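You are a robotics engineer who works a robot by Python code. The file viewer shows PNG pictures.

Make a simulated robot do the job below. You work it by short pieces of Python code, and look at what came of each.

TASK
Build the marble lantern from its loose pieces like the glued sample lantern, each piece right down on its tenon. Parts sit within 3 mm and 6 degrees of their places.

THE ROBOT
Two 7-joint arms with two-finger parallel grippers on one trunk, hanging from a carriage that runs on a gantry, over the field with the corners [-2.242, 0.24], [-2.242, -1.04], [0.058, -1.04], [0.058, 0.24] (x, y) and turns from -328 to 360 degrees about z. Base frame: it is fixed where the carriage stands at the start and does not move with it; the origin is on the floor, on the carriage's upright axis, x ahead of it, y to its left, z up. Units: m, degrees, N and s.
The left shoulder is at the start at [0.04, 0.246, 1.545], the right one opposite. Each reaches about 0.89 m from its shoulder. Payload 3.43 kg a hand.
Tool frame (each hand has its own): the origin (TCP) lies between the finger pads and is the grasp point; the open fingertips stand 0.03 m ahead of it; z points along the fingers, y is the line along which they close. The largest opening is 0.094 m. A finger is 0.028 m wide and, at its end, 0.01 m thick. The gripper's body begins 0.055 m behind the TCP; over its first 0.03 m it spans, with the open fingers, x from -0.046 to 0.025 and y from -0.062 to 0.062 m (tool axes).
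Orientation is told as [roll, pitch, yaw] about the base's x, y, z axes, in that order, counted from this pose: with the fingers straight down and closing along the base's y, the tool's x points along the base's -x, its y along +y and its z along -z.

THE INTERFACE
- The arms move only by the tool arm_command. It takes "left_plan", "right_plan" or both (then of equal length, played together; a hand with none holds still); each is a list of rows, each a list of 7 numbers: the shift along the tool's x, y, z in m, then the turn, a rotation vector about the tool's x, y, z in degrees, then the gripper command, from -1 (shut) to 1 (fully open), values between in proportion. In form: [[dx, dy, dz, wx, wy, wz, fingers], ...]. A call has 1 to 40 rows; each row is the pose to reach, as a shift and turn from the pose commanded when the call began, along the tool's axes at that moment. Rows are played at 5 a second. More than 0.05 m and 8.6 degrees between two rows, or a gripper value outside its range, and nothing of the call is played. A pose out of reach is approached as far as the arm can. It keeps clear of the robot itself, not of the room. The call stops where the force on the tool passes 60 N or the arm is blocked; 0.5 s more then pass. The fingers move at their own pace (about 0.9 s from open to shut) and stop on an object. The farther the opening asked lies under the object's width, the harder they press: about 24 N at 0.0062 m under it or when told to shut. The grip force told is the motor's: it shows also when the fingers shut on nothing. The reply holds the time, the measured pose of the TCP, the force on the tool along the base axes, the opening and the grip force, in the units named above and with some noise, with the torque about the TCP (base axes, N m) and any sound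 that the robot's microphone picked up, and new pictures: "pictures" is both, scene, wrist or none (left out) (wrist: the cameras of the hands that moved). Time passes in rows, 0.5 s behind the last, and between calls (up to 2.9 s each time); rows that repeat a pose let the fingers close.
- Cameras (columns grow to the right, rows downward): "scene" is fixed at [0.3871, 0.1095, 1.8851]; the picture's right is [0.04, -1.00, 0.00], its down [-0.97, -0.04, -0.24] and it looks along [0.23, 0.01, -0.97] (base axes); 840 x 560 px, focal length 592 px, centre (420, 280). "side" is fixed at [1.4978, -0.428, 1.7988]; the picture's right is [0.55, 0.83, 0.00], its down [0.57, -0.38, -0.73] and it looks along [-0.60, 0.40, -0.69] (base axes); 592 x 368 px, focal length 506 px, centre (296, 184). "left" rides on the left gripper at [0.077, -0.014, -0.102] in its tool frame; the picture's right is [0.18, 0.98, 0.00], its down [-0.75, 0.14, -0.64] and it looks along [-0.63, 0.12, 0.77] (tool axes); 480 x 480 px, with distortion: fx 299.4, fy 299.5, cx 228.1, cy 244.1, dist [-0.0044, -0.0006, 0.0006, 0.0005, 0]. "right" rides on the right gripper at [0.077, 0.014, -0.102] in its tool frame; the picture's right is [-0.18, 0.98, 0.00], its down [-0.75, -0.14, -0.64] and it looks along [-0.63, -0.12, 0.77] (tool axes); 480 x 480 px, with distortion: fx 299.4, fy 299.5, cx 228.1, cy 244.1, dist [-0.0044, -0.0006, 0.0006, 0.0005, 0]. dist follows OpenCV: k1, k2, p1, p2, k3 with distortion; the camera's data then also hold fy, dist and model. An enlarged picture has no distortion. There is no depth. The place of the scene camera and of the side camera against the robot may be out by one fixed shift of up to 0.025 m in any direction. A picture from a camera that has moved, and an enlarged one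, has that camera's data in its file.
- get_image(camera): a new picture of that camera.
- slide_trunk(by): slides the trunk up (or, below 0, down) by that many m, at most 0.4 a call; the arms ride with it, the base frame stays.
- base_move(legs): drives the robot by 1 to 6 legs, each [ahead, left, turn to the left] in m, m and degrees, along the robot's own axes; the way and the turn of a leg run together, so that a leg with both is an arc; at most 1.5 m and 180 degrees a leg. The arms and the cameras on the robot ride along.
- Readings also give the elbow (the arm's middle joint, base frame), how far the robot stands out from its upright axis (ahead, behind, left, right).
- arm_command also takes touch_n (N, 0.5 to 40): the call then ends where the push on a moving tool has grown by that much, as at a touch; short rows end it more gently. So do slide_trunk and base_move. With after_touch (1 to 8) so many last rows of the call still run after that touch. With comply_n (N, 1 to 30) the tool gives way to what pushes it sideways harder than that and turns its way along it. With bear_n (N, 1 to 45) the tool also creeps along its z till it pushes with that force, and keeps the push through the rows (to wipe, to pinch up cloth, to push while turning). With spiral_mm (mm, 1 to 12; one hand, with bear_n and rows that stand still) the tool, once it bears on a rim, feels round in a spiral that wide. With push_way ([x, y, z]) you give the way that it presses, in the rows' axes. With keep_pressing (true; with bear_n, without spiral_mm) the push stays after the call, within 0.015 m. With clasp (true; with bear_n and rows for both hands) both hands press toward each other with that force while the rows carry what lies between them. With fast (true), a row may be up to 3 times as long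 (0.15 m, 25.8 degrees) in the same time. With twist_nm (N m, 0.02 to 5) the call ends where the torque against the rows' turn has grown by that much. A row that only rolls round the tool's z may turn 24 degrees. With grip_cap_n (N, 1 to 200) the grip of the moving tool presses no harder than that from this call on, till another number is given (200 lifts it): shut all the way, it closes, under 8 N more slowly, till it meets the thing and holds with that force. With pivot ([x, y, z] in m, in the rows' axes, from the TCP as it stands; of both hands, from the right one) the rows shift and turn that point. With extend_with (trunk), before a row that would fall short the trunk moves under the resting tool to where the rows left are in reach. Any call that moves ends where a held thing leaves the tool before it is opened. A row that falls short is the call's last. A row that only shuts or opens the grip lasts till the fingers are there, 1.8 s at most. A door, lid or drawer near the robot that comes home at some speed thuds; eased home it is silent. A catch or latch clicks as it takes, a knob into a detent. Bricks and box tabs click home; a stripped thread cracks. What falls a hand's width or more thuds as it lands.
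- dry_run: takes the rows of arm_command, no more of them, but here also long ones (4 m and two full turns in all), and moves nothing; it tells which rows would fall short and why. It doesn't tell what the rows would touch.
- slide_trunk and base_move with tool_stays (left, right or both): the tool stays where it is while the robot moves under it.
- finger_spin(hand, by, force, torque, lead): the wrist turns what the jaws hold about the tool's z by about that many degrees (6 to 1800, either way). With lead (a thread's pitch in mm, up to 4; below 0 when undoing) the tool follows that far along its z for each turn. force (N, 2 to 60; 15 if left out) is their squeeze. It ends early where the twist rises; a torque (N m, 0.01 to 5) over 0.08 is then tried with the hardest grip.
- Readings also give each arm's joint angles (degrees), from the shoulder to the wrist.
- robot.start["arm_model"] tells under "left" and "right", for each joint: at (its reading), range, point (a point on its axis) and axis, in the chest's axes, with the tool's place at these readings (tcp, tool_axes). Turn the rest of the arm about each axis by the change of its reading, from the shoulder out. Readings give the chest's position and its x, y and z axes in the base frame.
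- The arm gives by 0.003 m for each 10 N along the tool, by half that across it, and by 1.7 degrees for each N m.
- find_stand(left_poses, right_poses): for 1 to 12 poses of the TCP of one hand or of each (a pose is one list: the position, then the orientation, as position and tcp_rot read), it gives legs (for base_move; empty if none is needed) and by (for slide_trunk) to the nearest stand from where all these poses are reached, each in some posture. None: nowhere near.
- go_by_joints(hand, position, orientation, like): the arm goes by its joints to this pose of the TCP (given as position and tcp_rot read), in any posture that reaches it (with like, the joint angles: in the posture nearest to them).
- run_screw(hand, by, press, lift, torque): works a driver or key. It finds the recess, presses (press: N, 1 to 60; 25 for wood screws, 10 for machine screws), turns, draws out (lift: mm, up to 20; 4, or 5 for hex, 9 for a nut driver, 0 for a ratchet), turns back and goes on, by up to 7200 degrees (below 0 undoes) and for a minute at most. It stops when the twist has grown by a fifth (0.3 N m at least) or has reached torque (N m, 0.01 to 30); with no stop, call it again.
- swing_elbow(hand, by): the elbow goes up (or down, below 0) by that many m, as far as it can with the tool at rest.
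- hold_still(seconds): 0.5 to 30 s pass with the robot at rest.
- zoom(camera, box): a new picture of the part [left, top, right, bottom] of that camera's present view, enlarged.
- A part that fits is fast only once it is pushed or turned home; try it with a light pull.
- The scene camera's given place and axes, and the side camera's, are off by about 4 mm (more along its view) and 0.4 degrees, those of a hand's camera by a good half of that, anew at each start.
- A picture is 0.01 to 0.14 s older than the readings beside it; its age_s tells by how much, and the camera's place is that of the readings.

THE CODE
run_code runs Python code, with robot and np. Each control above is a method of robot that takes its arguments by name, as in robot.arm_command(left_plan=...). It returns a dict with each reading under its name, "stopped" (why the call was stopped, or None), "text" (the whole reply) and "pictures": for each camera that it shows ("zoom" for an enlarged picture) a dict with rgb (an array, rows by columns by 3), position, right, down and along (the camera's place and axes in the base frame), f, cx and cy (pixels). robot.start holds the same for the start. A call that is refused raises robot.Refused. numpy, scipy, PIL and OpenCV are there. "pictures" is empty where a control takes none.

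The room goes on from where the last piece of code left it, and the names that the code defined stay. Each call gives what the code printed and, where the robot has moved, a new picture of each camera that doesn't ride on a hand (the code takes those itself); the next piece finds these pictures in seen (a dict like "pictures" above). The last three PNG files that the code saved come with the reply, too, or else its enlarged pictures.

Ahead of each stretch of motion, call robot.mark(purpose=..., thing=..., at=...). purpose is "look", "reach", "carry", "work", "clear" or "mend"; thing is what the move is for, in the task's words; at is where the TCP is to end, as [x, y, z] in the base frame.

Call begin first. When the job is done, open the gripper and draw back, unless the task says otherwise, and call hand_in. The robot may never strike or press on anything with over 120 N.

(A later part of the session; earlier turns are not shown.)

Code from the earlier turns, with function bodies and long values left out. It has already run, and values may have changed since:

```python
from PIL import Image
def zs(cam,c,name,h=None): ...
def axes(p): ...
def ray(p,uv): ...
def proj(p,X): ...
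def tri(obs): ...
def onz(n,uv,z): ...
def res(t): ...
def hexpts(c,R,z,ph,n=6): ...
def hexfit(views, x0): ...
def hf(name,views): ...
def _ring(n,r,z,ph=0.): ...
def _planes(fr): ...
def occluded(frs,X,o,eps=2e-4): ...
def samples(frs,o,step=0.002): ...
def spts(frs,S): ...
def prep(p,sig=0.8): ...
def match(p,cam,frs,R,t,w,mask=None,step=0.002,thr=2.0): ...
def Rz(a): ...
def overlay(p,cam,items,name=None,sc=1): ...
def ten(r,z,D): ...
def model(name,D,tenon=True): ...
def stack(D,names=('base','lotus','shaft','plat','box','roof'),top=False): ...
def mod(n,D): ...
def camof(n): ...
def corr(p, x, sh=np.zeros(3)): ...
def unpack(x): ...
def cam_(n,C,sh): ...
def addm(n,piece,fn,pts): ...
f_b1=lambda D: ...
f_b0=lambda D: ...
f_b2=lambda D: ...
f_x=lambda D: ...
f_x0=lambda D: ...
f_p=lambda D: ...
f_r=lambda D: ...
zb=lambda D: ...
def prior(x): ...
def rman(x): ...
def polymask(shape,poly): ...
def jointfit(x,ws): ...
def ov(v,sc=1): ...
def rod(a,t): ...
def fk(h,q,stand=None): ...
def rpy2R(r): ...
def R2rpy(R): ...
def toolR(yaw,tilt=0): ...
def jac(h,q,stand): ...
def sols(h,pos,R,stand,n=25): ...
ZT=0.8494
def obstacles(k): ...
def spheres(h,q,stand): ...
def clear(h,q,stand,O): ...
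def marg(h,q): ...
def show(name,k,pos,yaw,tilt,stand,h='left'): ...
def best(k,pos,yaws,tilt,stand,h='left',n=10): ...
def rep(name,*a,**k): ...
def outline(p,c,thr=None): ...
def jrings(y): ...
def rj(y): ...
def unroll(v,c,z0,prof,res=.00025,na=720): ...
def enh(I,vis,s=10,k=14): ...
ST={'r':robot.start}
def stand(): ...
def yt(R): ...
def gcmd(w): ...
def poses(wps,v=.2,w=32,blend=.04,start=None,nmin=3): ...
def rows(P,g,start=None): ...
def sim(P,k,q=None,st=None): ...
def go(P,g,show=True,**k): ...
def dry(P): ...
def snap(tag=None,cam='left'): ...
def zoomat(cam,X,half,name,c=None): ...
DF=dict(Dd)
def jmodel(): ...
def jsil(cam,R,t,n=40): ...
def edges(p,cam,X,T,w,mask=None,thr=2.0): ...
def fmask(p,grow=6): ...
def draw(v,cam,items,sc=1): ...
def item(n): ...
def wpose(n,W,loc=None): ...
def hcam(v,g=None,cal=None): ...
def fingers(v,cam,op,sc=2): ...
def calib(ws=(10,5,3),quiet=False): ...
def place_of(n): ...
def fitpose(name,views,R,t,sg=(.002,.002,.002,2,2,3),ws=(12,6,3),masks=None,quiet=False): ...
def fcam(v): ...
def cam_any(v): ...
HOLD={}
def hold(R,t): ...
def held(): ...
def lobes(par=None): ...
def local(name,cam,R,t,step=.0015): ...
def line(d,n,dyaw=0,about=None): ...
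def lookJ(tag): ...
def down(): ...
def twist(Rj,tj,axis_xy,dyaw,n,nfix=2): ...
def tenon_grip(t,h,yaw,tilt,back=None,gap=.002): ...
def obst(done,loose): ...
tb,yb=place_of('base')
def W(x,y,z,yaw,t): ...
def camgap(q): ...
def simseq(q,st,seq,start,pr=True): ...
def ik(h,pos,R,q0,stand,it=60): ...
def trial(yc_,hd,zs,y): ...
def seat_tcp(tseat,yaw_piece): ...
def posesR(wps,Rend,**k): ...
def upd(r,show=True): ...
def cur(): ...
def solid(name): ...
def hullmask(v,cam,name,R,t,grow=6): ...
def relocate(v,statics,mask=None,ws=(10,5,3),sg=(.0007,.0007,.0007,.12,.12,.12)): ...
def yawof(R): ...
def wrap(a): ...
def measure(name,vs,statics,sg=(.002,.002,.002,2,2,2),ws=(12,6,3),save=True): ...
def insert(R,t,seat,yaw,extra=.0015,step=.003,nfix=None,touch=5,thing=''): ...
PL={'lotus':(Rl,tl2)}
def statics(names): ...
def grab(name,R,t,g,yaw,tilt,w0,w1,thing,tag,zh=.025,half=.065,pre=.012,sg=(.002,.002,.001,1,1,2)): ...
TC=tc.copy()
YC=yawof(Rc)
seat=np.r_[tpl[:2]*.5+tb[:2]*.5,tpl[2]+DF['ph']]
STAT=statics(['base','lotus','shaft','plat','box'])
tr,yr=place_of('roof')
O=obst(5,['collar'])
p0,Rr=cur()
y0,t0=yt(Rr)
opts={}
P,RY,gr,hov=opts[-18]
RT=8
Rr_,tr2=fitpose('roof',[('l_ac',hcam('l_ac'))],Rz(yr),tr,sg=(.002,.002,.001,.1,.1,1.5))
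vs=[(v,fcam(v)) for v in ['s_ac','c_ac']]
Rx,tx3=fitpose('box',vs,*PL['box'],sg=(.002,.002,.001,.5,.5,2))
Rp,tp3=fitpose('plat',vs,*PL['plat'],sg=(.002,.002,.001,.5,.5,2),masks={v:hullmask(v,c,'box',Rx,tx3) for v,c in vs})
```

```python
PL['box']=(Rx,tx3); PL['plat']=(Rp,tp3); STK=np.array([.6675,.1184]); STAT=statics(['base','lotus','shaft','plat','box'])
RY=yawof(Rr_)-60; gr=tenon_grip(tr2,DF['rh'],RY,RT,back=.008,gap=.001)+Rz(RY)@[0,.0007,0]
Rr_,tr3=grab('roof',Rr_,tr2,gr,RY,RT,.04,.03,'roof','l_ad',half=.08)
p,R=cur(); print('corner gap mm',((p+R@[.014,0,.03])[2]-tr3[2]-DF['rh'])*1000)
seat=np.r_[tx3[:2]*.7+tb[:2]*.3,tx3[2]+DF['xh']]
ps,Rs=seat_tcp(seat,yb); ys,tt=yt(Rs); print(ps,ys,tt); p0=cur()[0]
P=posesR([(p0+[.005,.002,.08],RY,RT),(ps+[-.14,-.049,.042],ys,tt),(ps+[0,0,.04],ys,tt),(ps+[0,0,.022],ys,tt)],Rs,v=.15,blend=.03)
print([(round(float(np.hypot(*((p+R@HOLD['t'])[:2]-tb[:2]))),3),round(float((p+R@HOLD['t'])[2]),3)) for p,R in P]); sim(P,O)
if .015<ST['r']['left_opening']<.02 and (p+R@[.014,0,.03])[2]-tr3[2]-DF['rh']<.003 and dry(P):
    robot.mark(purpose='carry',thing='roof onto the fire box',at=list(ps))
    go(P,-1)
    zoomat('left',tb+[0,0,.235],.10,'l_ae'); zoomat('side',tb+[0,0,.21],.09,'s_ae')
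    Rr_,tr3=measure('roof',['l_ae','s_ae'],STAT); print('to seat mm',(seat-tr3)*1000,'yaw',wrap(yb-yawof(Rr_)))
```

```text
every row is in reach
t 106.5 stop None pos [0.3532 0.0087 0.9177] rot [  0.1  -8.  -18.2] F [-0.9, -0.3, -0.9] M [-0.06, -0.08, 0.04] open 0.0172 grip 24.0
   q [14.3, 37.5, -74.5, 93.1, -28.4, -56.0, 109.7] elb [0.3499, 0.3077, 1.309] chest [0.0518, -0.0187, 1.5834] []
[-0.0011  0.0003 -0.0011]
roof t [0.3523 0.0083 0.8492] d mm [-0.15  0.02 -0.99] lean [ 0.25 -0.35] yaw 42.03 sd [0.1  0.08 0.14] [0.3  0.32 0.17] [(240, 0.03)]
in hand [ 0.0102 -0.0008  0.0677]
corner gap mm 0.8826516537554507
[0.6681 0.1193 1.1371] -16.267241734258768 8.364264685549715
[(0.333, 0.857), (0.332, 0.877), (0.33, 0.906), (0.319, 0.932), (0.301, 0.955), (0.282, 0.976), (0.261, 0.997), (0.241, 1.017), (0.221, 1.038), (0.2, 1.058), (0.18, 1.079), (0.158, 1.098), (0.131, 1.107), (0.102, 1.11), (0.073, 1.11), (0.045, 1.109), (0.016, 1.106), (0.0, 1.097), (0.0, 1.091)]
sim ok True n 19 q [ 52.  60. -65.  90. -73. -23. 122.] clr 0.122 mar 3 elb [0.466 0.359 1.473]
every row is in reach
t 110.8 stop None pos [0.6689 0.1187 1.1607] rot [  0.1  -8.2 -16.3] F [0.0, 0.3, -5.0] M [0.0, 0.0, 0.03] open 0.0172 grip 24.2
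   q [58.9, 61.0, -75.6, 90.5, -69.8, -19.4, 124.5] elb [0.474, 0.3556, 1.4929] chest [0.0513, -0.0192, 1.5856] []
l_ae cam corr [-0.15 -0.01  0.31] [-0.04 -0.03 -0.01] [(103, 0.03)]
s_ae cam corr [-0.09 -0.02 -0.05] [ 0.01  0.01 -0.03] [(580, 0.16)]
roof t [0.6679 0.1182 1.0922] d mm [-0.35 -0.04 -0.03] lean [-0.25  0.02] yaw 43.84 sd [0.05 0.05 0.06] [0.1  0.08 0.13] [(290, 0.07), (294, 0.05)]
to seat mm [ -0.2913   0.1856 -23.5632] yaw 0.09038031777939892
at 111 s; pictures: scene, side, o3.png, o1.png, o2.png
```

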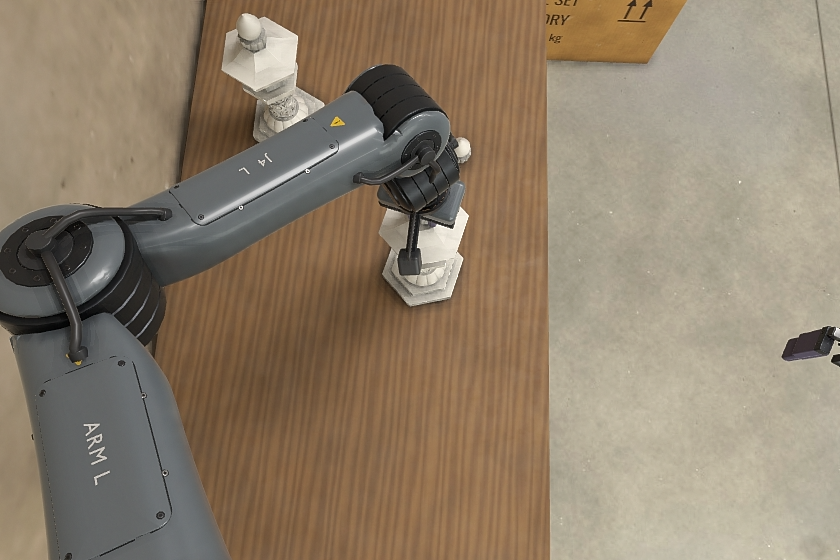

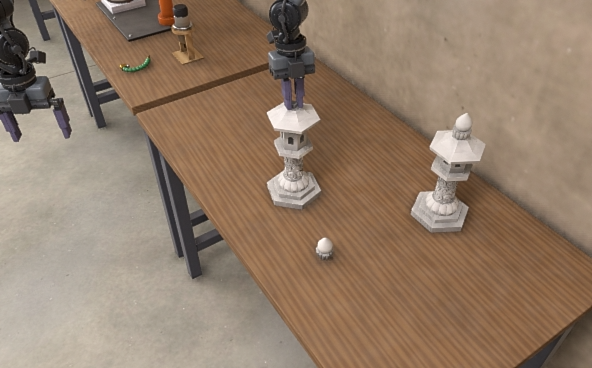

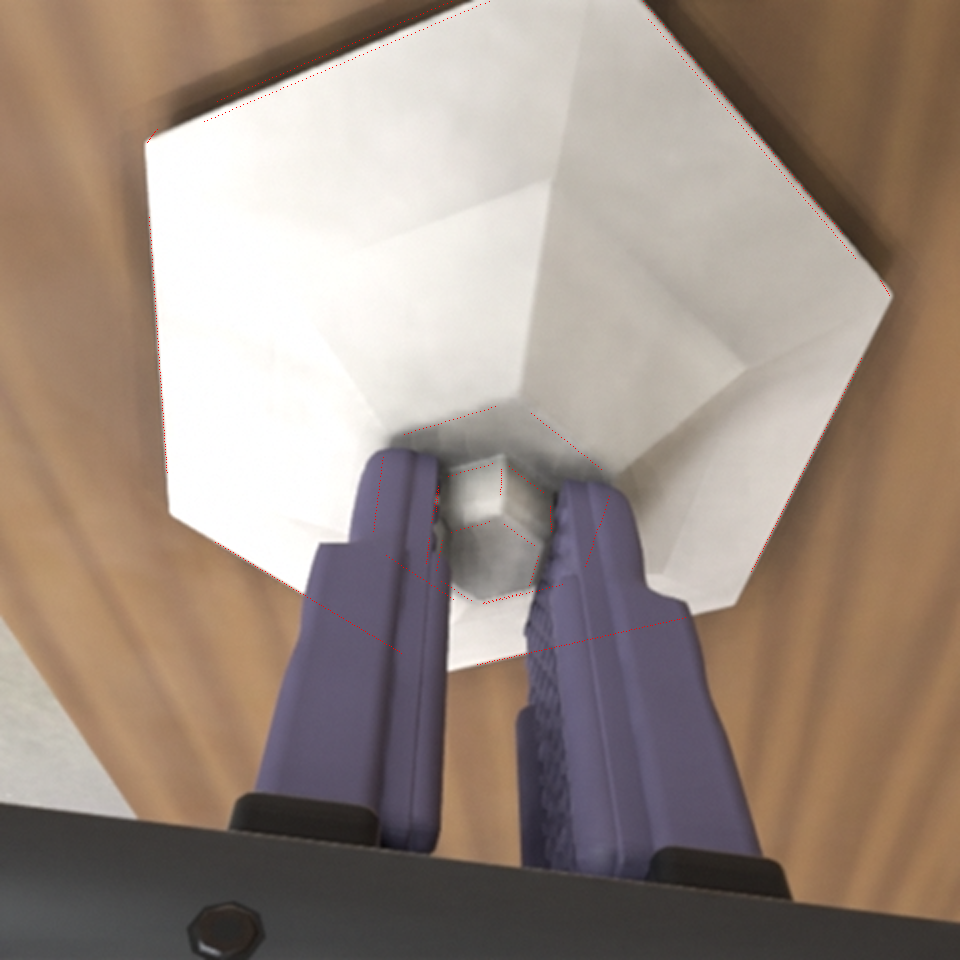

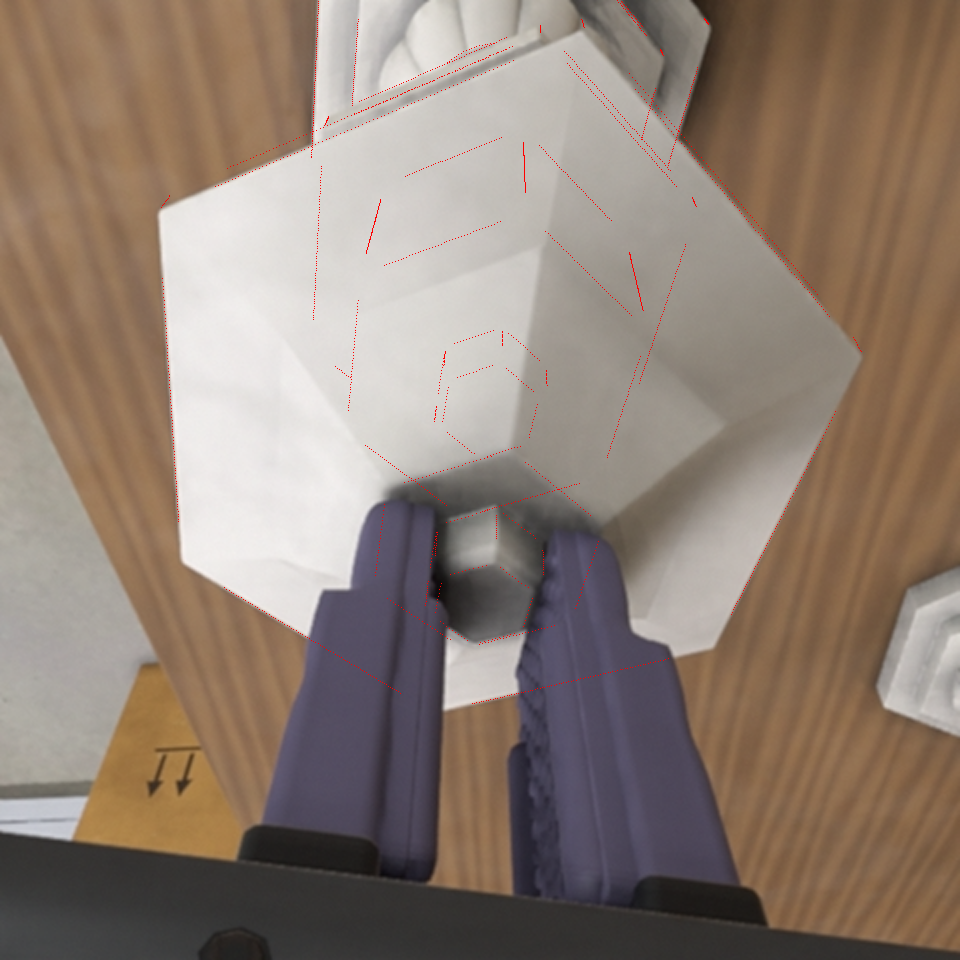

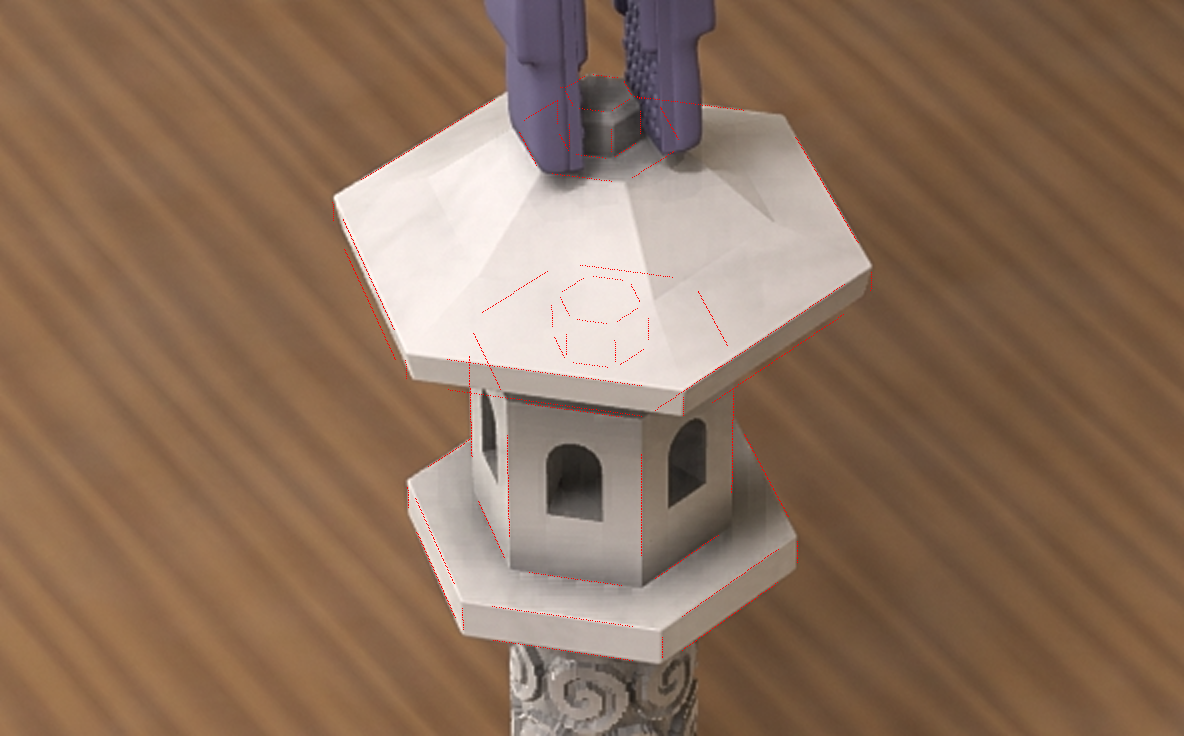

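```python
hold(Rr_,tr3)
insert(Rr_,tr3,seat,yb,touch=7,extra=.003,thing='roof onto the fire box')
zoomat('left',tb+[0,0,.225],.10,'l_af'); zoomat('side',tb+[0,0,.20],.09,'s_af')
Rr_,tr3=measure('roof',['l_af','s_af'],STAT); print('to seat mm',(seat-tr3)*1000,'yaw',wrap(yb-yawof(Rr_)))
```

```text
t 113.5 stop stopped in row 9 (left hand): the force on the tool changed by as much as was asked; the commanded pose now lies on the row's line, as far along as the tool got pos [0.6685 0.1191 1.1366] rot [ -0.1  -8.2 -16.2] F [0.9, -1.1, -5.1] M [-0.04, -0.02, 0.0] open 0.0172 grip 23.6
   q [57.8, 59.9, -77.7, 88.2, -66.1, -19.5, 122.8] elb [0.4747, 0.3516, 1.4891] chest [0.0505, -0.019, 1.587] []
l_af cam corr [ 0.25 -0.19  0.4 ] [-0.02  0.02  0.03] [(113, 0.05)]
s_af cam corr [-0.03 -0.01 -0.05] [-0.    0.01 -0.03] [(382, 0.17)]
roof t [0.6671 0.1189 1.0687] d mm [-0.4   0.6   0.59] lean [-0.03 -0.04] yaw 43.75 sd [0.05 0.06 0.07] [0.11 0.08 0.14] [(250, 0.24), (303, 0.04)]
to seat mm [ 0.4678 -0.4776 -0.1177] yaw 0.1834102912026836
at 113 s; pictures: scene, side, o1.png, o2.png
```

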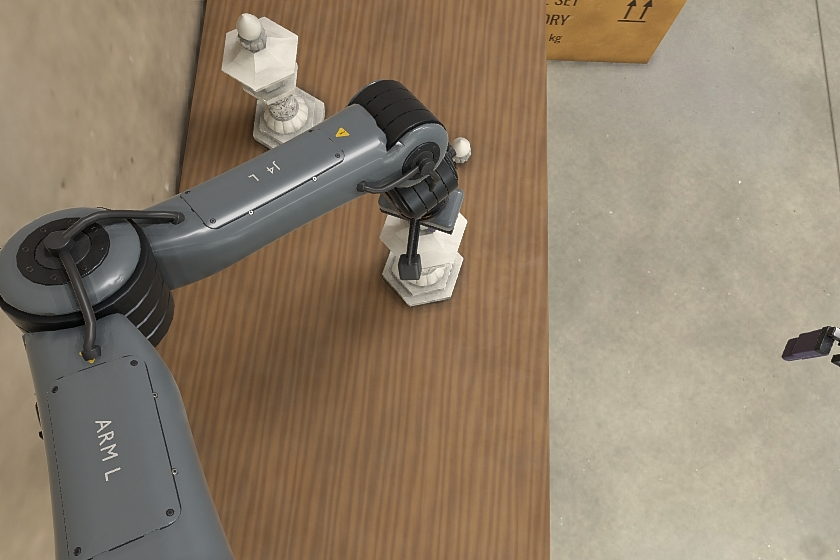

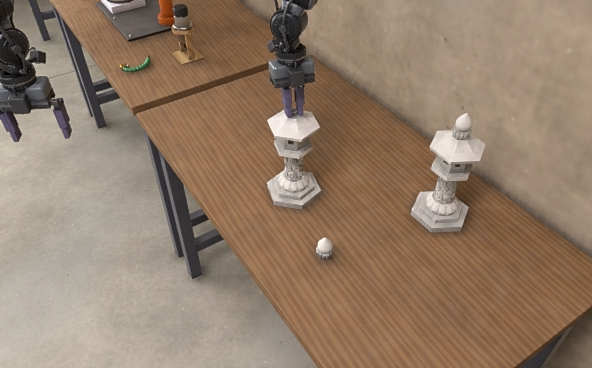

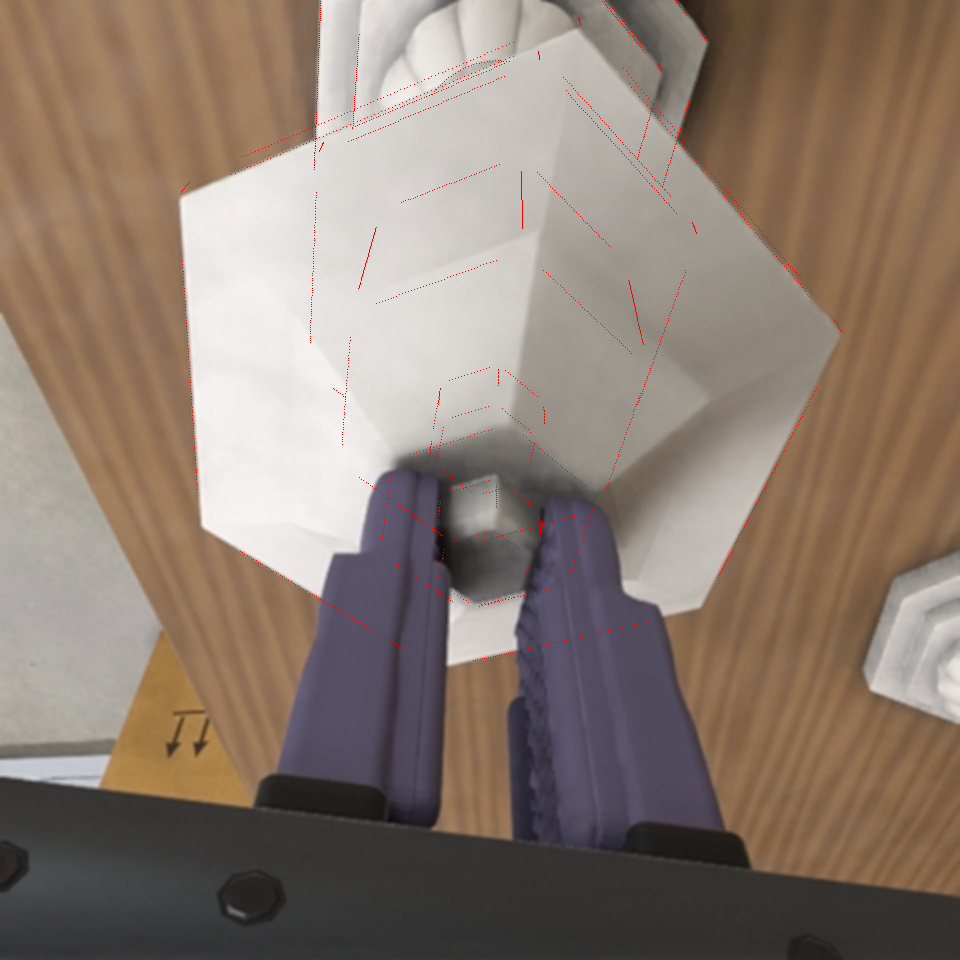

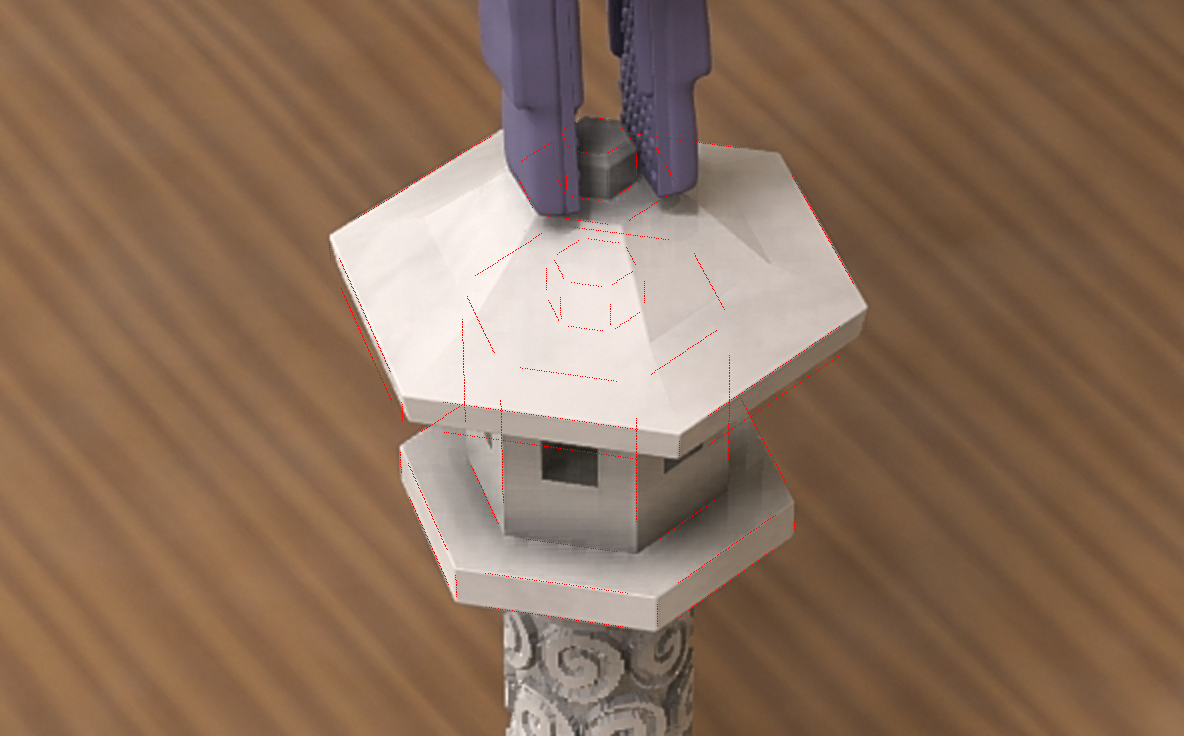

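```python
PL['roof']=(Rr_,tr3); O=obst(6,[])
def collar_grip(t,yaw,tilt,back=.010,gap=.0025):
    R=toolR(yaw,tilt); return np.array(t)+[0,0,gap]-Rz(yaw)@[back,-.0007,0]-R@[.014,0,.03]
for st in [[.05,-.22,-58,1.42],[.05,-.27,-58,1.40],[.05,-.27,-55,1.38]]:
    for CY,CT in [(YC-30,16),(YC,16)]:
        g=collar_grip(TC,CY,CT); ss=sols('left',g,toolR(CY,CT),st,14)
        if ss: print(st,round(CY),'n',len(ss),'J4',[int(min(q[3] for q in ss)),int(max(q[3] for q in ss))],'worst clr %.3f'%min(min(clear('left',q,[*st[:3],st[3]+dz],O) for dz in (0,.05,.1,.15)) for q in ss))
        else: print(st,round(CY),'none')
```

```text
[0.05, -0.22, -58, 1.42] 2 n 8 J4 [15, 35] worst clr -0.022
[0.05, -0.22, -58, 1.42] 32 n 5 J4 [20, 36] worst clr 0.011
[0.05, -0.27, -58, 1.4] 2 n 11 J4 [5, 32] worst clr -0.018
[0.05, -0.27, -58, 1.4] 32 n 10 J4 [6, 34] worst clr 0.002
[0.05, -0.27, -55, 1.38] 2 n 7 J4 [9, 34] worst clr -0.006
[0.05, -0.27, -55, 1.38] 32 n 9 J4 [7, 38] worst clr 0.002
at 113 s; pictures: none, as the robot has not moved
```

```python
def clr_detail(q,st):
    S=spheres('left',q,st)
    dr=np.maximum(np.hypot(S[:,None,0]-O[None,:,0],S[:,None,1]-O[None,:,1])-O[None,:,2],0); dz=np.maximum(np.maximum(O[None,:,3]-S[:,None,2],S[:,None,2]-O[None,:,4]),0)
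    d=np.hypot(dr,dz)-S[:,None,3]; i,j=np.unravel_index(np.argmin(d),d.shape); return 'clr %.3f sph %d at %s obst %d'%(d[i,j],i,S[i,:3].round(2),j)
for st,CY,CT in [([.05,-.22,-58,1.42],YC,16),([.05,-.36,-58,1.36],YC,22),([.05,-.40,-55,1.33],YC,25),([.05,-.36,-58,1.38],YC+30,25)]:
    g=collar_grip(TC,CY,CT); ss=sols('left',g,toolR(CY,CT),st,16); ss.sort(key=lambda q:q[4]); print(st,round(CY),CT)
    for q in ss: print('  ',q.round(0),fk('left',q,st)[2][3].round(2),clr_detail(q,st))
```

```text
[0.05, -0.22, -58, 1.42] 32 16
   [ 29.  63. -70.  13. -43.  15. 138.] [ 0.58 -0.05  1.27] clr 0.069 sph 12 at [ 0.75 -0.02  1.17] obst 13
   [ 20.  59.   6.   6. -42. -28.  83.] [ 0.57 -0.04  1.27] clr 0.039 sph 13 at [0.77 0.03 1.15] obst 13
   [ 28.  64. -70.  16. -42.  15. 140.] [ 0.58 -0.05  1.27] clr 0.068 sph 12 at [ 0.75 -0.01  1.17] obst 13
   [ 28.  65. -72.  18. -41.  15. 142.] [ 0.58 -0.04  1.27] clr 0.068 sph 12 at [ 0.75 -0.01  1.18] obst 13
   [ 28.  65. -72.  18. -41.  15. 143.] [ 0.58 -0.04  1.28] clr 0.068 sph 12 at [ 0.75 -0.01  1.18] obst 13
   [  5.  45.  54.  32. -24. -57.  51.] [ 0.52 -0.02  1.2 ] clr -0.007 sph 12 at [0.7  0.03 1.13] obst 13
   [  54.   69. -143.   36.   -7.   26. -168.] [ 0.59 -0.04  1.32] clr 0.054 sph 15 at [0.8  0.01 1.13] obst 13
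   [ 10.  39.  62.  37.  -4. -61.  26.] [ 0.51 -0.05  1.18] clr 0.011 sph 12 at [ 0.7  -0.    1.11] obst 13
   [ 34.  47.  91.  17.  42. -36. -39.] [ 0.57 -0.08  1.25] clr 0.074 sph 12 at [ 0.75 -0.04  1.15] obst 13
   [ 34.  49.  94.  13.  43. -32. -41.] [ 0.57 -0.07  1.25] clr 0.074 sph 12 at [ 0.75 -0.04  1.16] obst 13
   [ 34.  52.  97.   8.  43. -28. -42.] [ 0.58 -0.06  1.27] clr 0.073 sph 12 at [ 0.75 -0.03  1.17] obst 13
[0.05, -0.36, -58, 1.36] 32 22
   [-11.  55.  63.  26. -35. -45.  56.] [ 0.52 -0.09  1.19] clr 0.008 sph 15 at [0.76 0.03 1.1 ] obst 13
   [ -8.  50.  72.  32. -26. -53.  41.] [ 0.51 -0.1   1.17] clr 0.011 sph 15 at [0.75 0.02 1.09] obst 13
   [ -5.  48.  75.  34. -21. -56.  33.] [ 0.51 -0.11  1.16] clr 0.016 sph 15 at [0.75 0.01 1.08] obst 13
   [ -4.  47.  77.  35. -17. -58.  28.] [ 0.51 -0.12  1.15] clr 0.020 sph 15 at [0.75 0.01 1.08] obst 13
   [ 10.  82. -85.  36. -15.  23. 167.] [ 0.57 -0.1   1.28] clr 0.060 sph 15 at [ 0.78 -0.02  1.12] obst 13
   [ 12.  82. -87.  36. -14.  23. 168.] [ 0.57 -0.1   1.28] clr 0.059 sph 15 at [ 0.78 -0.02  1.12] obst 13
   [ 12.  82. -88.  36. -14.  23. 169.] [ 0.57 -0.1   1.28] clr 0.059 sph 15 at [ 0.78 -0.02  1.12] obst 13
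   [  45.   80. -142.   37.    4.   24. -169.] [ 0.58 -0.12  1.29] clr 0.047 sph 15 at [ 0.78 -0.01  1.12] obst 13
   [  45.   80. -144.   37.    5.   24. -168.] [ 0.58 -0.12  1.29] clr 0.046 sph 15 at [ 0.78 -0.01  1.12] obst 13
   [ 13.  46.  87.  34.  20. -56. -20.] [ 0.53 -0.16  1.15] clr 0.069 sph 16 at [ 0.8  -0.01  1.07] obst 13
   [ 23.  52.  98.  25.  36. -45. -44.] [ 0.56 -0.17  1.19] clr 0.074 sph 17 at [0.83 0.02 1.06] obst 13
   [ 24.  53. 100.  24.  37. -43. -46.] [ 0.56 -0.17  1.19] clr 0.074 sph 17 at [0.83 0.02 1.06] obst 13
[0.05, -0.4, -55, 1.33] 32 25
   [ 166.  121. -122.   27.  -40.  -41.   63.] [ 0.51 -0.1   1.18] clr 0.007 sph 15 at [0.75 0.03 1.1 ] obst 13
   [-13.  57.  61.  29. -38. -44.  58.] [ 0.51 -0.1   1.17] clr 0.006 sph 15 at [0.75 0.02 1.1 ] obst 13
   [ 167.  123. -118.   29.  -38.  -44.   58.] [ 0.51 -0.1   1.17] clr 0.006 sph 15 at [0.75 0.02 1.1 ] obst 13
   [ 167.  123. -118.   29.  -38.  -44.   58.] [ 0.51 -0.1   1.17] clr 0.006 sph 15 at [0.75 0.02 1.1 ] obst 13
   [-11.  54.  67.  32. -33. -50.  49.] [ 0.5  -0.11  1.15] clr 0.006 sph 15 at [0.75 0.02 1.09] obst 13
   [163.  98. 143.  35. -28.  16. 146.] [ 0.55 -0.1   1.26] clr 0.065 sph 15 at [ 0.78 -0.02  1.12] obst 13
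   [167.  97. 134.  36. -25.  18. 151.] [ 0.55 -0.11  1.26] clr 0.064 sph 15 at [ 0.78 -0.03  1.12] obst 13
   [-11.  84. -50.  36. -24.  18. 152.] [ 0.55 -0.11  1.27] clr 0.063 sph 15 at [ 0.78 -0.03  1.12] obst 13
   [ 15.  85. -87.  38. -16.  20. 164.] [ 0.56 -0.11  1.27] clr 0.059 sph 15 at [ 0.78 -0.02  1.11] obst 13
   [  4.  46.  80.  40.  -2. -61.   6.] [ 0.5  -0.16  1.12] clr 0.044 sph 15 at [ 0.75 -0.02  1.06] obst 13
   [ 26.  51.  95.  30.  36. -47. -47.] [ 0.55 -0.19  1.16] clr 0.070 sph 17 at [0.82 0.01 1.06] obst 13
   [ 31.  55. 103.  26.  41. -38. -59.] [ 0.56 -0.19  1.18] clr 0.070 sph 17 at [0.82 0.01 1.06] obst 13
[0.05, -0.36, -58, 1.38] 62 25
   [  26.   65. -122.   10.  -17.   38. -149.] [ 0.56 -0.16  1.22] clr 0.101 sph 22 at [0.84 0.05 0.96] obst 8
   [  8.  60.  43.   8. -17. -47.  73.] [ 0.56 -0.14  1.23] clr 0.068 sph 15 at [ 0.79 -0.03  1.1 ] obst 13
   [  8.  52.  61.  20.   6. -54.  45.] [ 0.54 -0.15  1.2 ] clr 0.087 sph 15 at [ 0.78 -0.05  1.08] obst 13
   [ 16.  56.  64.  10.  17. -48.  31.] [ 0.56 -0.16  1.22] clr 0.101 sph 22 at [0.84 0.05 0.96] obst 8
   [ 16.  56.  64.  10.  17. -48.  31.] [ 0.56 -0.16  1.22] clr 0.101 sph 22 at [0.84 0.05 0.96] obst 8
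   [ 16.  56.  64.  10.  17. -48.  31.] [ 0.56 -0.16  1.22] clr 0.101 sph 22 at [0.84 0.05 0.96] obst 8
at 113 s; pictures: none, as the robot has not moved
```

```python
CY,CT=YC-30,16; gc=collar_grip(TC,CY,CT); print(gc)
p0,Rr=cur(); y0,t0=yt(Rr); mid=np.array([.84,.066,1.175])
P=[(p0,Rr)]+poses([(p0+[0,0,.04],y0,t0),(mid,CY,CT)],v=.15,blend=.02)
q=sim(P,O); st=stand(); st2=np.array([.052,-.22,-58,st[3]])
for u in np.linspace(0,1,12):
    q,ok=ik('left',*P[-1],q,np.array(st)*(1-u)+st2*u)
print(q.round(0),ok)
for dz in (.16,.17,.18):
    qq=sim(poses([(gc+[0,0,dz],CY,CT)],start=P[-1]),O,q,list(st2)); print(dz,clr_detail(qq,[*st2[:3],st2[3]-dz]))
print([(round(float(np.hypot(*(p[:2]-tb[:2]))),3),round(float((p+R@[.014,0,.03])[2]),3)) for p,R in P])
def arcleg(to):
    s=stand(); c=ST['r']['chest position']; dh=to[2]-s[2]; d=Rz(-s[2]-dh/2)@[to[0]-c[0],to[1]-c[1],0]; h=np.radians(dh)/2
    d=d*(h/np.sin(h) if abs(h)>1e-6 else 1); return [float(d[0]),float(d[1]),float(dh)]
leg=arcleg(st2); print(leg)
# x along the arc
s=stand(); xx=[]; pos=np.array(ST['r']['chest position'][:2])
for u in (np.arange(40)+.5)/40: pos=pos+(Rz(s[2]+leg[2]*u)@[leg[0],leg[1],0])[:2]/40; xx.append(pos[0])
print('x range on the arc',min(xx),max(xx),pos); dry(P)
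```

```text
[0.8903 0.0586 0.8845]
sim ok True n 11 q [ 71.  34. -78.  38. -63. -18. 117.] clr 0.071 mar 13 elb [0.524 0.199 1.496]
[ 37. 103. -93.  76. -26.  11. 136.] True
sim ok True n 6 q [  30.   73. -101.   34.  -13.   25.  144.] clr 0.046 mar 28 elb [ 0.58  -0.007  1.472]
0.16 clr 0.033 sph 15 at [0.79 0.04 1.13] obst 13
sim ok True n 6 q [  31.   75. -100.   37.  -14.   24.  142.] clr 0.050 mar 30 elb [ 0.582 -0.     1.485]
0.17 clr 0.034 sph 15 at [0.79 0.04 1.13] obst 13
sim ok True n 6 q [  32.   78. -100.   40.  -16.   23.  141.] clr 0.055 mar 31 elb [0.584 0.006 1.497]
0.18 clr 0.036 sph 15 at [0.8  0.04 1.13] obst 13
[(0.001, 1.105), (0.001, 1.113), (0.003, 1.133), (0.026, 1.144), (0.052, 1.144), (0.079, 1.144), (0.105, 1.143), (0.131, 1.143), (0.157, 1.143), (0.174, 1.142), (0.18, 1.142)]
[0.13846462888058933, -0.14912270190669286, -31.1]
x range on the arc 0.05186713704690879 0.0649756741102031 [ 0.052 -0.22 ]
every row is in reach
at 113 s; pictures: scene, side
```

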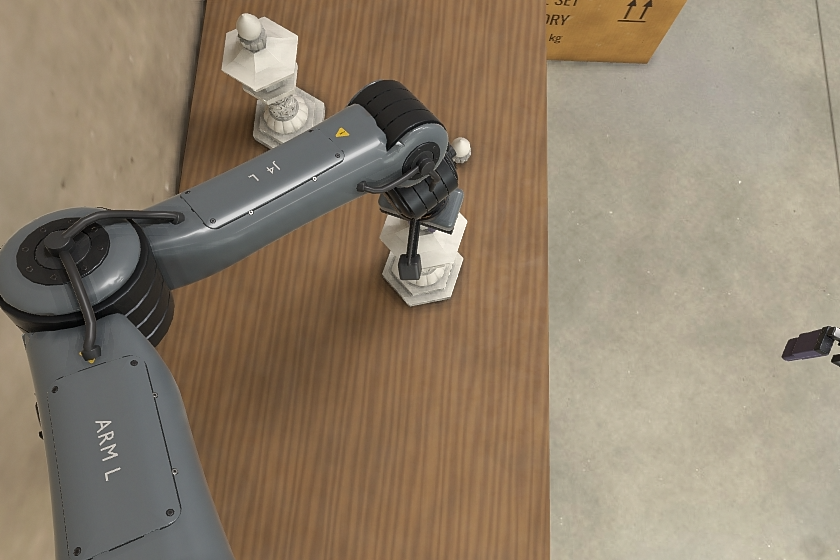

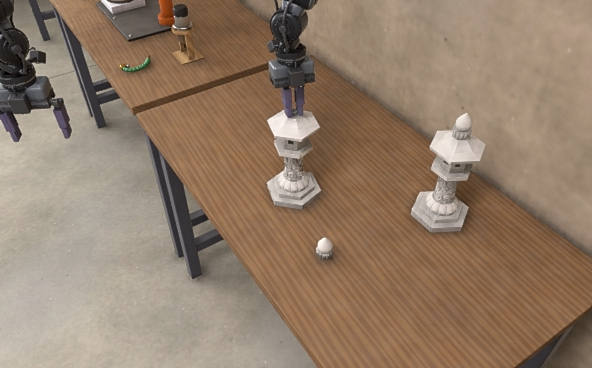

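```python
CT=14; gc=collar_grip(TC,CY,CT)
st2=np.array([.032,-.22,-60,st[3]]); leg=arcleg(st2)
s=stand(); xx=[]; pos=np.array(ST['r']['chest position'][:2])
for u in (np.arange(40)+.5)/40: pos=pos+(Rz(s[2]+leg[2]*u)@[leg[0],leg[1],0])[:2]/40; xx.append(pos[0])
print('x range on the arc',min(xx),max(xx),pos)
P=[(p0,Rr)]+poses([(p0+[0,0,.04],y0,t0),(mid,CY,CT)],v=.15,blend=.02)
if max(xx)<.0578 and dry(P):
    robot.mark(purpose='reach',thing='collar with the jewel',at=list(gc))
    go(P,[gcmd(.04)]+list(np.linspace(gcmd(.045),gcmd(.068),len(P)-1)))
    r=upd(robot.base_move(legs=[leg],tool_stays='left')); print(r.get('cut short'),r['robot x, y, heading'])
    for dz in (.18,.195,.21):
        Pd=poses([(gc+[0,0,dz],CY,CT)],v=.14); qq=sim(Pd,O); s=stand(); print(dz,clr_detail(qq,[*s[:3],s[3]-dz])); dry(Pd)
    zoomat('side',tb+[0,0,.22],.08,'s_ag'); zoomat('scene',tb+[0,0,.22],.085,'c_ag')
    vs=[(v,fcam(v)) for v in ['s_ag','c_ag']]
    Rr_,tr3=fitpose('roof',vs,*PL['roof'],sg=(.002,.002,.001,.5,.5,2))
    Image.fromarray(draw('c_ag',fcam('c_ag'),[('roof',Rr_,tr3)],1)).save('o1.png')
```

```text
x range on the arc 0.03199983921191271 0.05735324105218718 [ 0.032 -0.22 ]
every row is in reach
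t 116.9 stop None pos [0.839  0.0687 1.1746] rot [  0.  -13.7   2.2] F [-1.0, 0.9, 0.2] M [0.0, 0.02, -0.02] open 0.0714 grip 0.1
   q [71.1, 32.2, -76.2, 33.8, -65.7, -17.6, 114.5] elb [0.5249, 0.1915, 1.4963] chest [0.0507, -0.0189, 1.587] []
t 122.1 stop None pos [0.8373 0.0769 1.1727] rot [ -0.1 -13.6   2.6] F [0.6, 0.5, 0.4] M [-0.02, -0.01, -0.01] open 0.0686 grip 0.1
   q [33.8, 101.9, -92.7, 68.8, -25.1, 17.8, 137.2] elb [0.5509, 0.0657, 1.6158] chest [0.0351, -0.2197, 1.5834] []
None [0.0348, -0.2236, -59.7]
sim ok True n 7 q [ 28.  72. -99.  25. -15.  34. 142.] clr 0.059 mar 23 elb [ 0.567 -0.028  1.461]
0.18 clr 0.037 sph 13 at [0.76 0.02 1.15] obst 13
every row is in reach
sim ok True n 6 q [ 30.  76. -98.  31. -18.  31. 140.] clr 0.068 mar 29 elb [ 0.571 -0.017  1.484]
0.195 clr 0.040 sph 13 at [0.77 0.02 1.15] obst 13
every row is in reach
sim ok True n 6 q [ 32.  79. -96.  36. -21.  29. 137.] clr 0.079 mar 34 elb [ 0.573 -0.008  1.502]
0.21 clr 0.041 sph 13 at [0.77 0.02 1.15] obst 13
every row is in reach
roof t [0.6671 0.1189 1.0686] d mm [ 0.    0.08 -0.07] lean [0.11 0.02] yaw 43.89 sd [0.06 0.06 0.08] [0.11 0.09 0.18] [(264, 0.07), (577, 0.1)]
at 122 s; pictures: scene, side, o1.png
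```

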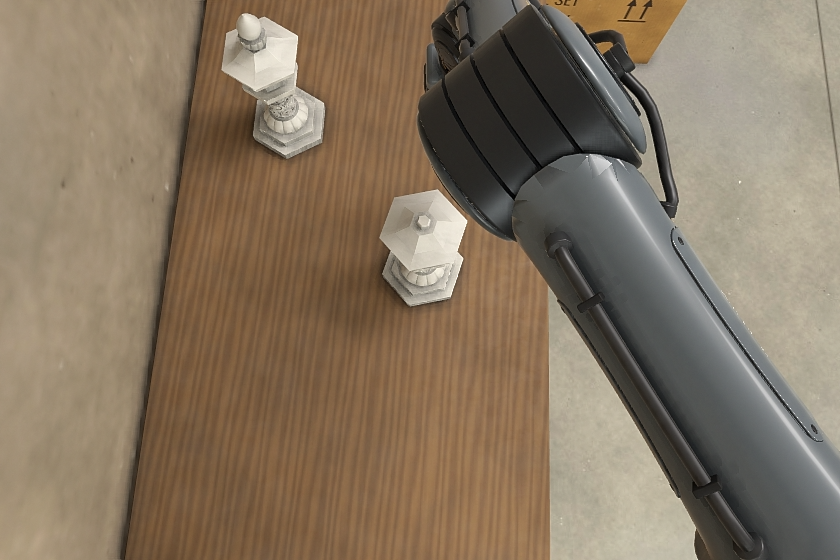

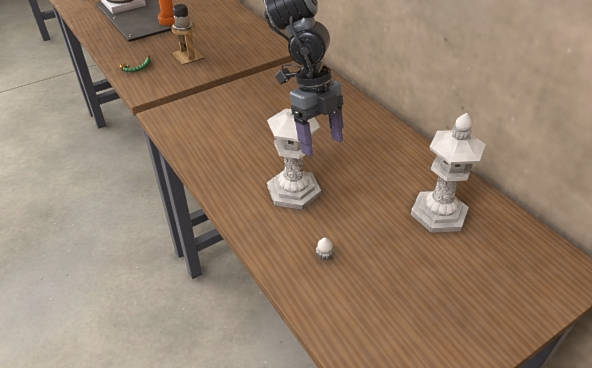

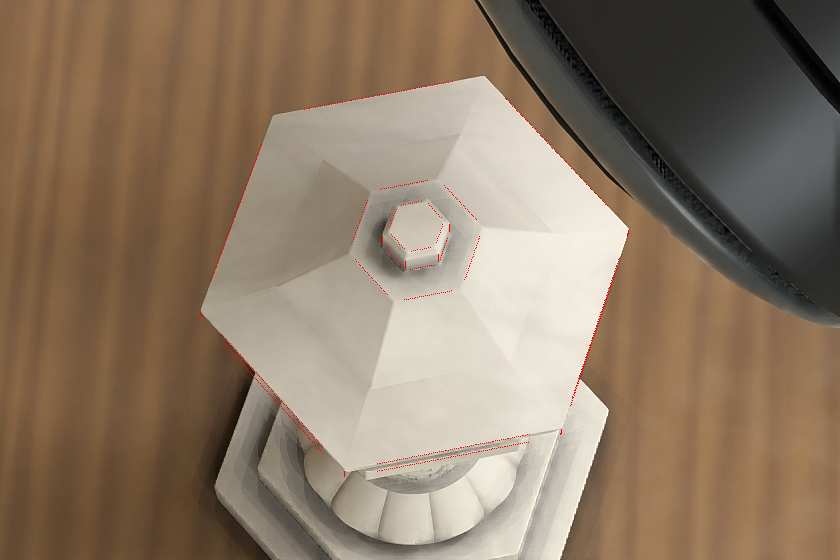

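```python
PL['roof']=(Rr_,tr3)
Pd=poses([(gc+[0,0,.19+.025],CY,CT)],v=.12)
robot.mark(purpose='reach',thing='collar with the jewel',at=list(gc))
go(Pd,gcmd(.068)); s=stand(); q=np.array(ST['r']['left_joint angles'])
cl=[clear('left',q,[*s[:3],s[3]-dz],O) for dz in np.linspace(0,.215,8)]; print(np.round(cl,3))
zoomat('left',TC+[0,0,.03],.05,'l_ah')
def fitCJ(vs,R,t,sg=(.002,.002,.002,.2,.2,3)):
    Rc,tc=fitpose('collarJ',vs,R,t,sg=sg)
    Rj,tj=fitpose('jewel',vs,Rc,tc+Rc@[.0003,.0003,.021],sg=(.002,.002,.002,1,1,.01)); print('jewel-seat',(tj-tc-Rc@[0,0,.021])*1000); return Rc,tc,Rj,tj
Rc,tc,Rj,tj=fitCJ([('l_ah',hcam('l_ah'))],Rz(YC),TC)
err=collar_grip(np.r_[tc[:2],ZT],CY,CT)-cur()[0]; print(err)
if min(cl)>.03 and np.hypot(*err[:2])<.005:
    upd(robot.slide_trunk(by=-.19))
    zoomat('left',TC+[0,0,.03],.045,'l_ai')
    Rc,tc,Rj,tj=fitCJ([('l_ai',hcam('l_ai'))],Rz(YC),TC)
    Image.fromarray(draw('l_ai',hcam('l_ai'),[('collarJ',Rc,tc),('jewel',Rj,tj)],2)).save('o2.png')
```

```text
t 123.9 stop None pos [0.8911 0.0576 1.1008] rot [ -0.2 -14.1   2. ] F [0.2, -0.3, -0.4] M [0.05, 0.04, 0.03] open 0.0686 grip 0.1
   q [32.0, 80.3, -93.6, 37.5, -23.9, 27.7, 135.0] elb [0.5715, -0.0027, 1.5082] chest [0.0351, -0.2196, 1.5834] []
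[0.087 0.067 0.054 0.051 0.052 0.06  0.062 0.047]
collarJ t [0.8937 0.0572 0.85  ] d mm [-1.44 -0.85  0.67] lean [ 0.   -0.01] yaw 31.89 sd [0.22 0.1  0.75] [0.2  0.2  0.25] [(41, 0.02)]
jewel t [0.894  0.0575 0.8708] d mm [ 0.23 -0.17 -0.17] lean [-0.04  0.09] yaw 31.89 sd [0.27 0.18 0.51] [0.72 0.92 0.01] [(77, 0.02)]
jewel-seat [ 0.3308  0.2476 -0.1735]
[-0.0011  0.0002 -0.2164]
t 127.0 stop None pos [0.8912 0.0584 0.9116] rot [ -0.3 -14.2   2.1] F [-0.6, 0.3, 0.4] M [-0.03, 0.0, 0.0] open 0.0686 grip 0.1
   q [31.7, 80.1, -93.5, 37.3, -23.7, 27.7, 135.1] elb [0.5736, -0.0009, 1.3188] chest [0.035, -0.2205, 1.396] []
collarJ t [0.8943 0.0581 0.8498] d mm [-0.81  0.02  0.45] lean [0.01 0.04] yaw 31.69 sd [0.27 0.11 0.35] [0.19 0.19 0.34] [(38, 0.04)]
jewel t [0.8944 0.0583 0.8709] d mm [ 0.02 -0.17  0.11] lean [0.39 0.1 ] yaw 31.69 sd [0.23 0.13 0.3 ] [0.38 0.46 0.01] [(122, 0.02)]
jewel-seat [0.1205 0.2409 0.1063]
at 127 s; pictures: scene, side, o2.png
```

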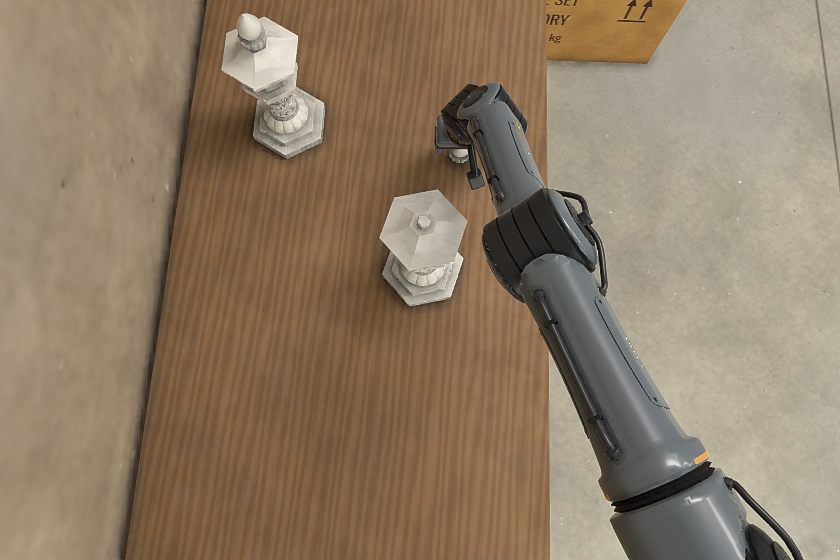

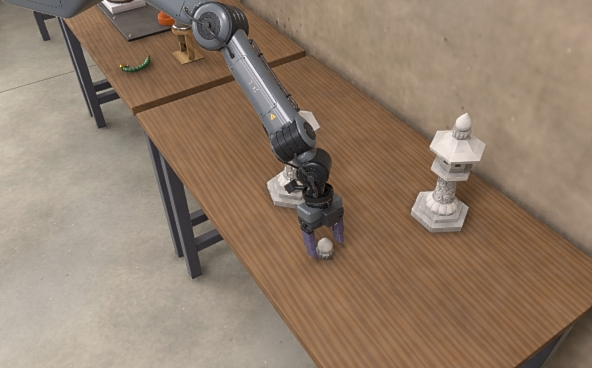

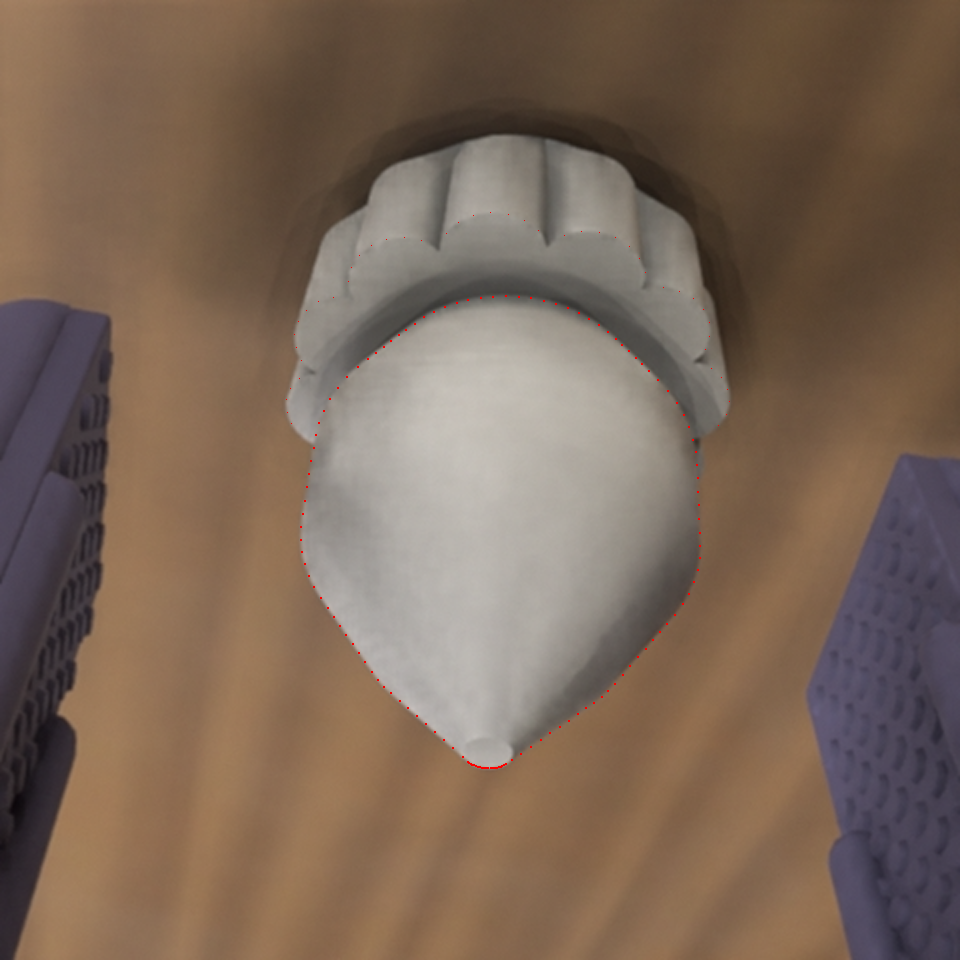

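```python
CY=yawof(Rc)-30; gc=collar_grip(tc,CY,CT,gap=.003)
Pd=poses([(gc,CY,CT)],v=.05); qq=sim(Pd,O)
if dry(Pd):
    robot.mark(purpose='reach',thing='collar with the jewel',at=list(gc))
    go(Pd+[Pd[-1]],list(np.linspace(gcmd(.066),gcmd(.054),len(Pd)))+[-1]); print(cur()[0]-gc)
    zoomat('left',TC+[0,0,.03],.045,'l_aj')
    Rc,tc,Rj,tj=fitCJ([('l_aj',hcam('l_aj'))],Rc,tc,sg=(.002,.002,.001,1,1,3)); hold(Rc,tc); print(HOLD['t'])
    Image.fromarray(draw('l_aj',hcam('l_aj'),[('collarJ',Rc,tc),('jewel',Rj,tj)],2)).save('o2.png')
    s=stand(); q=np.array(ST['r']['left_joint angles']); print(np.round([clear('left',q,[*s[:3],s[3]+dz],O) for dz in np.linspace(0,.22,8)],3))
```

```text
sim ok True n 5 q [ 27.  74. -94.  29. -19.  32. 138.] clr 0.040 mar 27 elb [ 0.569 -0.021  1.286]
every row is in reach
t 129.1 stop None pos [0.8918 0.0593 0.8855] rot [  0.  -14.1   1.6] F [0.0, -0.3, -0.8] M [-0.02, 0.02, 0.0] open 0.0392 grip 24.0
   q [28.5, 73.8, -93.8, 28.4, -21.0, 31.1, 136.2] elb [0.5669, -0.0201, 1.2836] chest [0.035, -0.2205, 1.396] []
[0.0011 0.0006 0.0002]
collarJ t [0.8951 0.0585 0.85  ] d mm [0.81 0.41 0.27] lean [0.01 0.26] yaw 32.08 sd [0.67 0.49 0.63] [0.71 0.79 0.72] [(21, 0.03)]
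jewel t [0.8955 0.0589 0.8708] d mm [ 0.26 -0.1  -0.22] lean [0.24 0.16] yaw 32.08 sd [0.24 0.13 0.26] [0.38 0.76 0.01] [(64, 0.03)]
jewel-seat [ 0.3595  0.3156 -0.2198]
[ 0.0054 -0.0009  0.0352]
[0.045 0.059 0.057 0.05  0.05  0.053 0.068 0.089]
at 129 s; pictures: scene, side, o2.png
```

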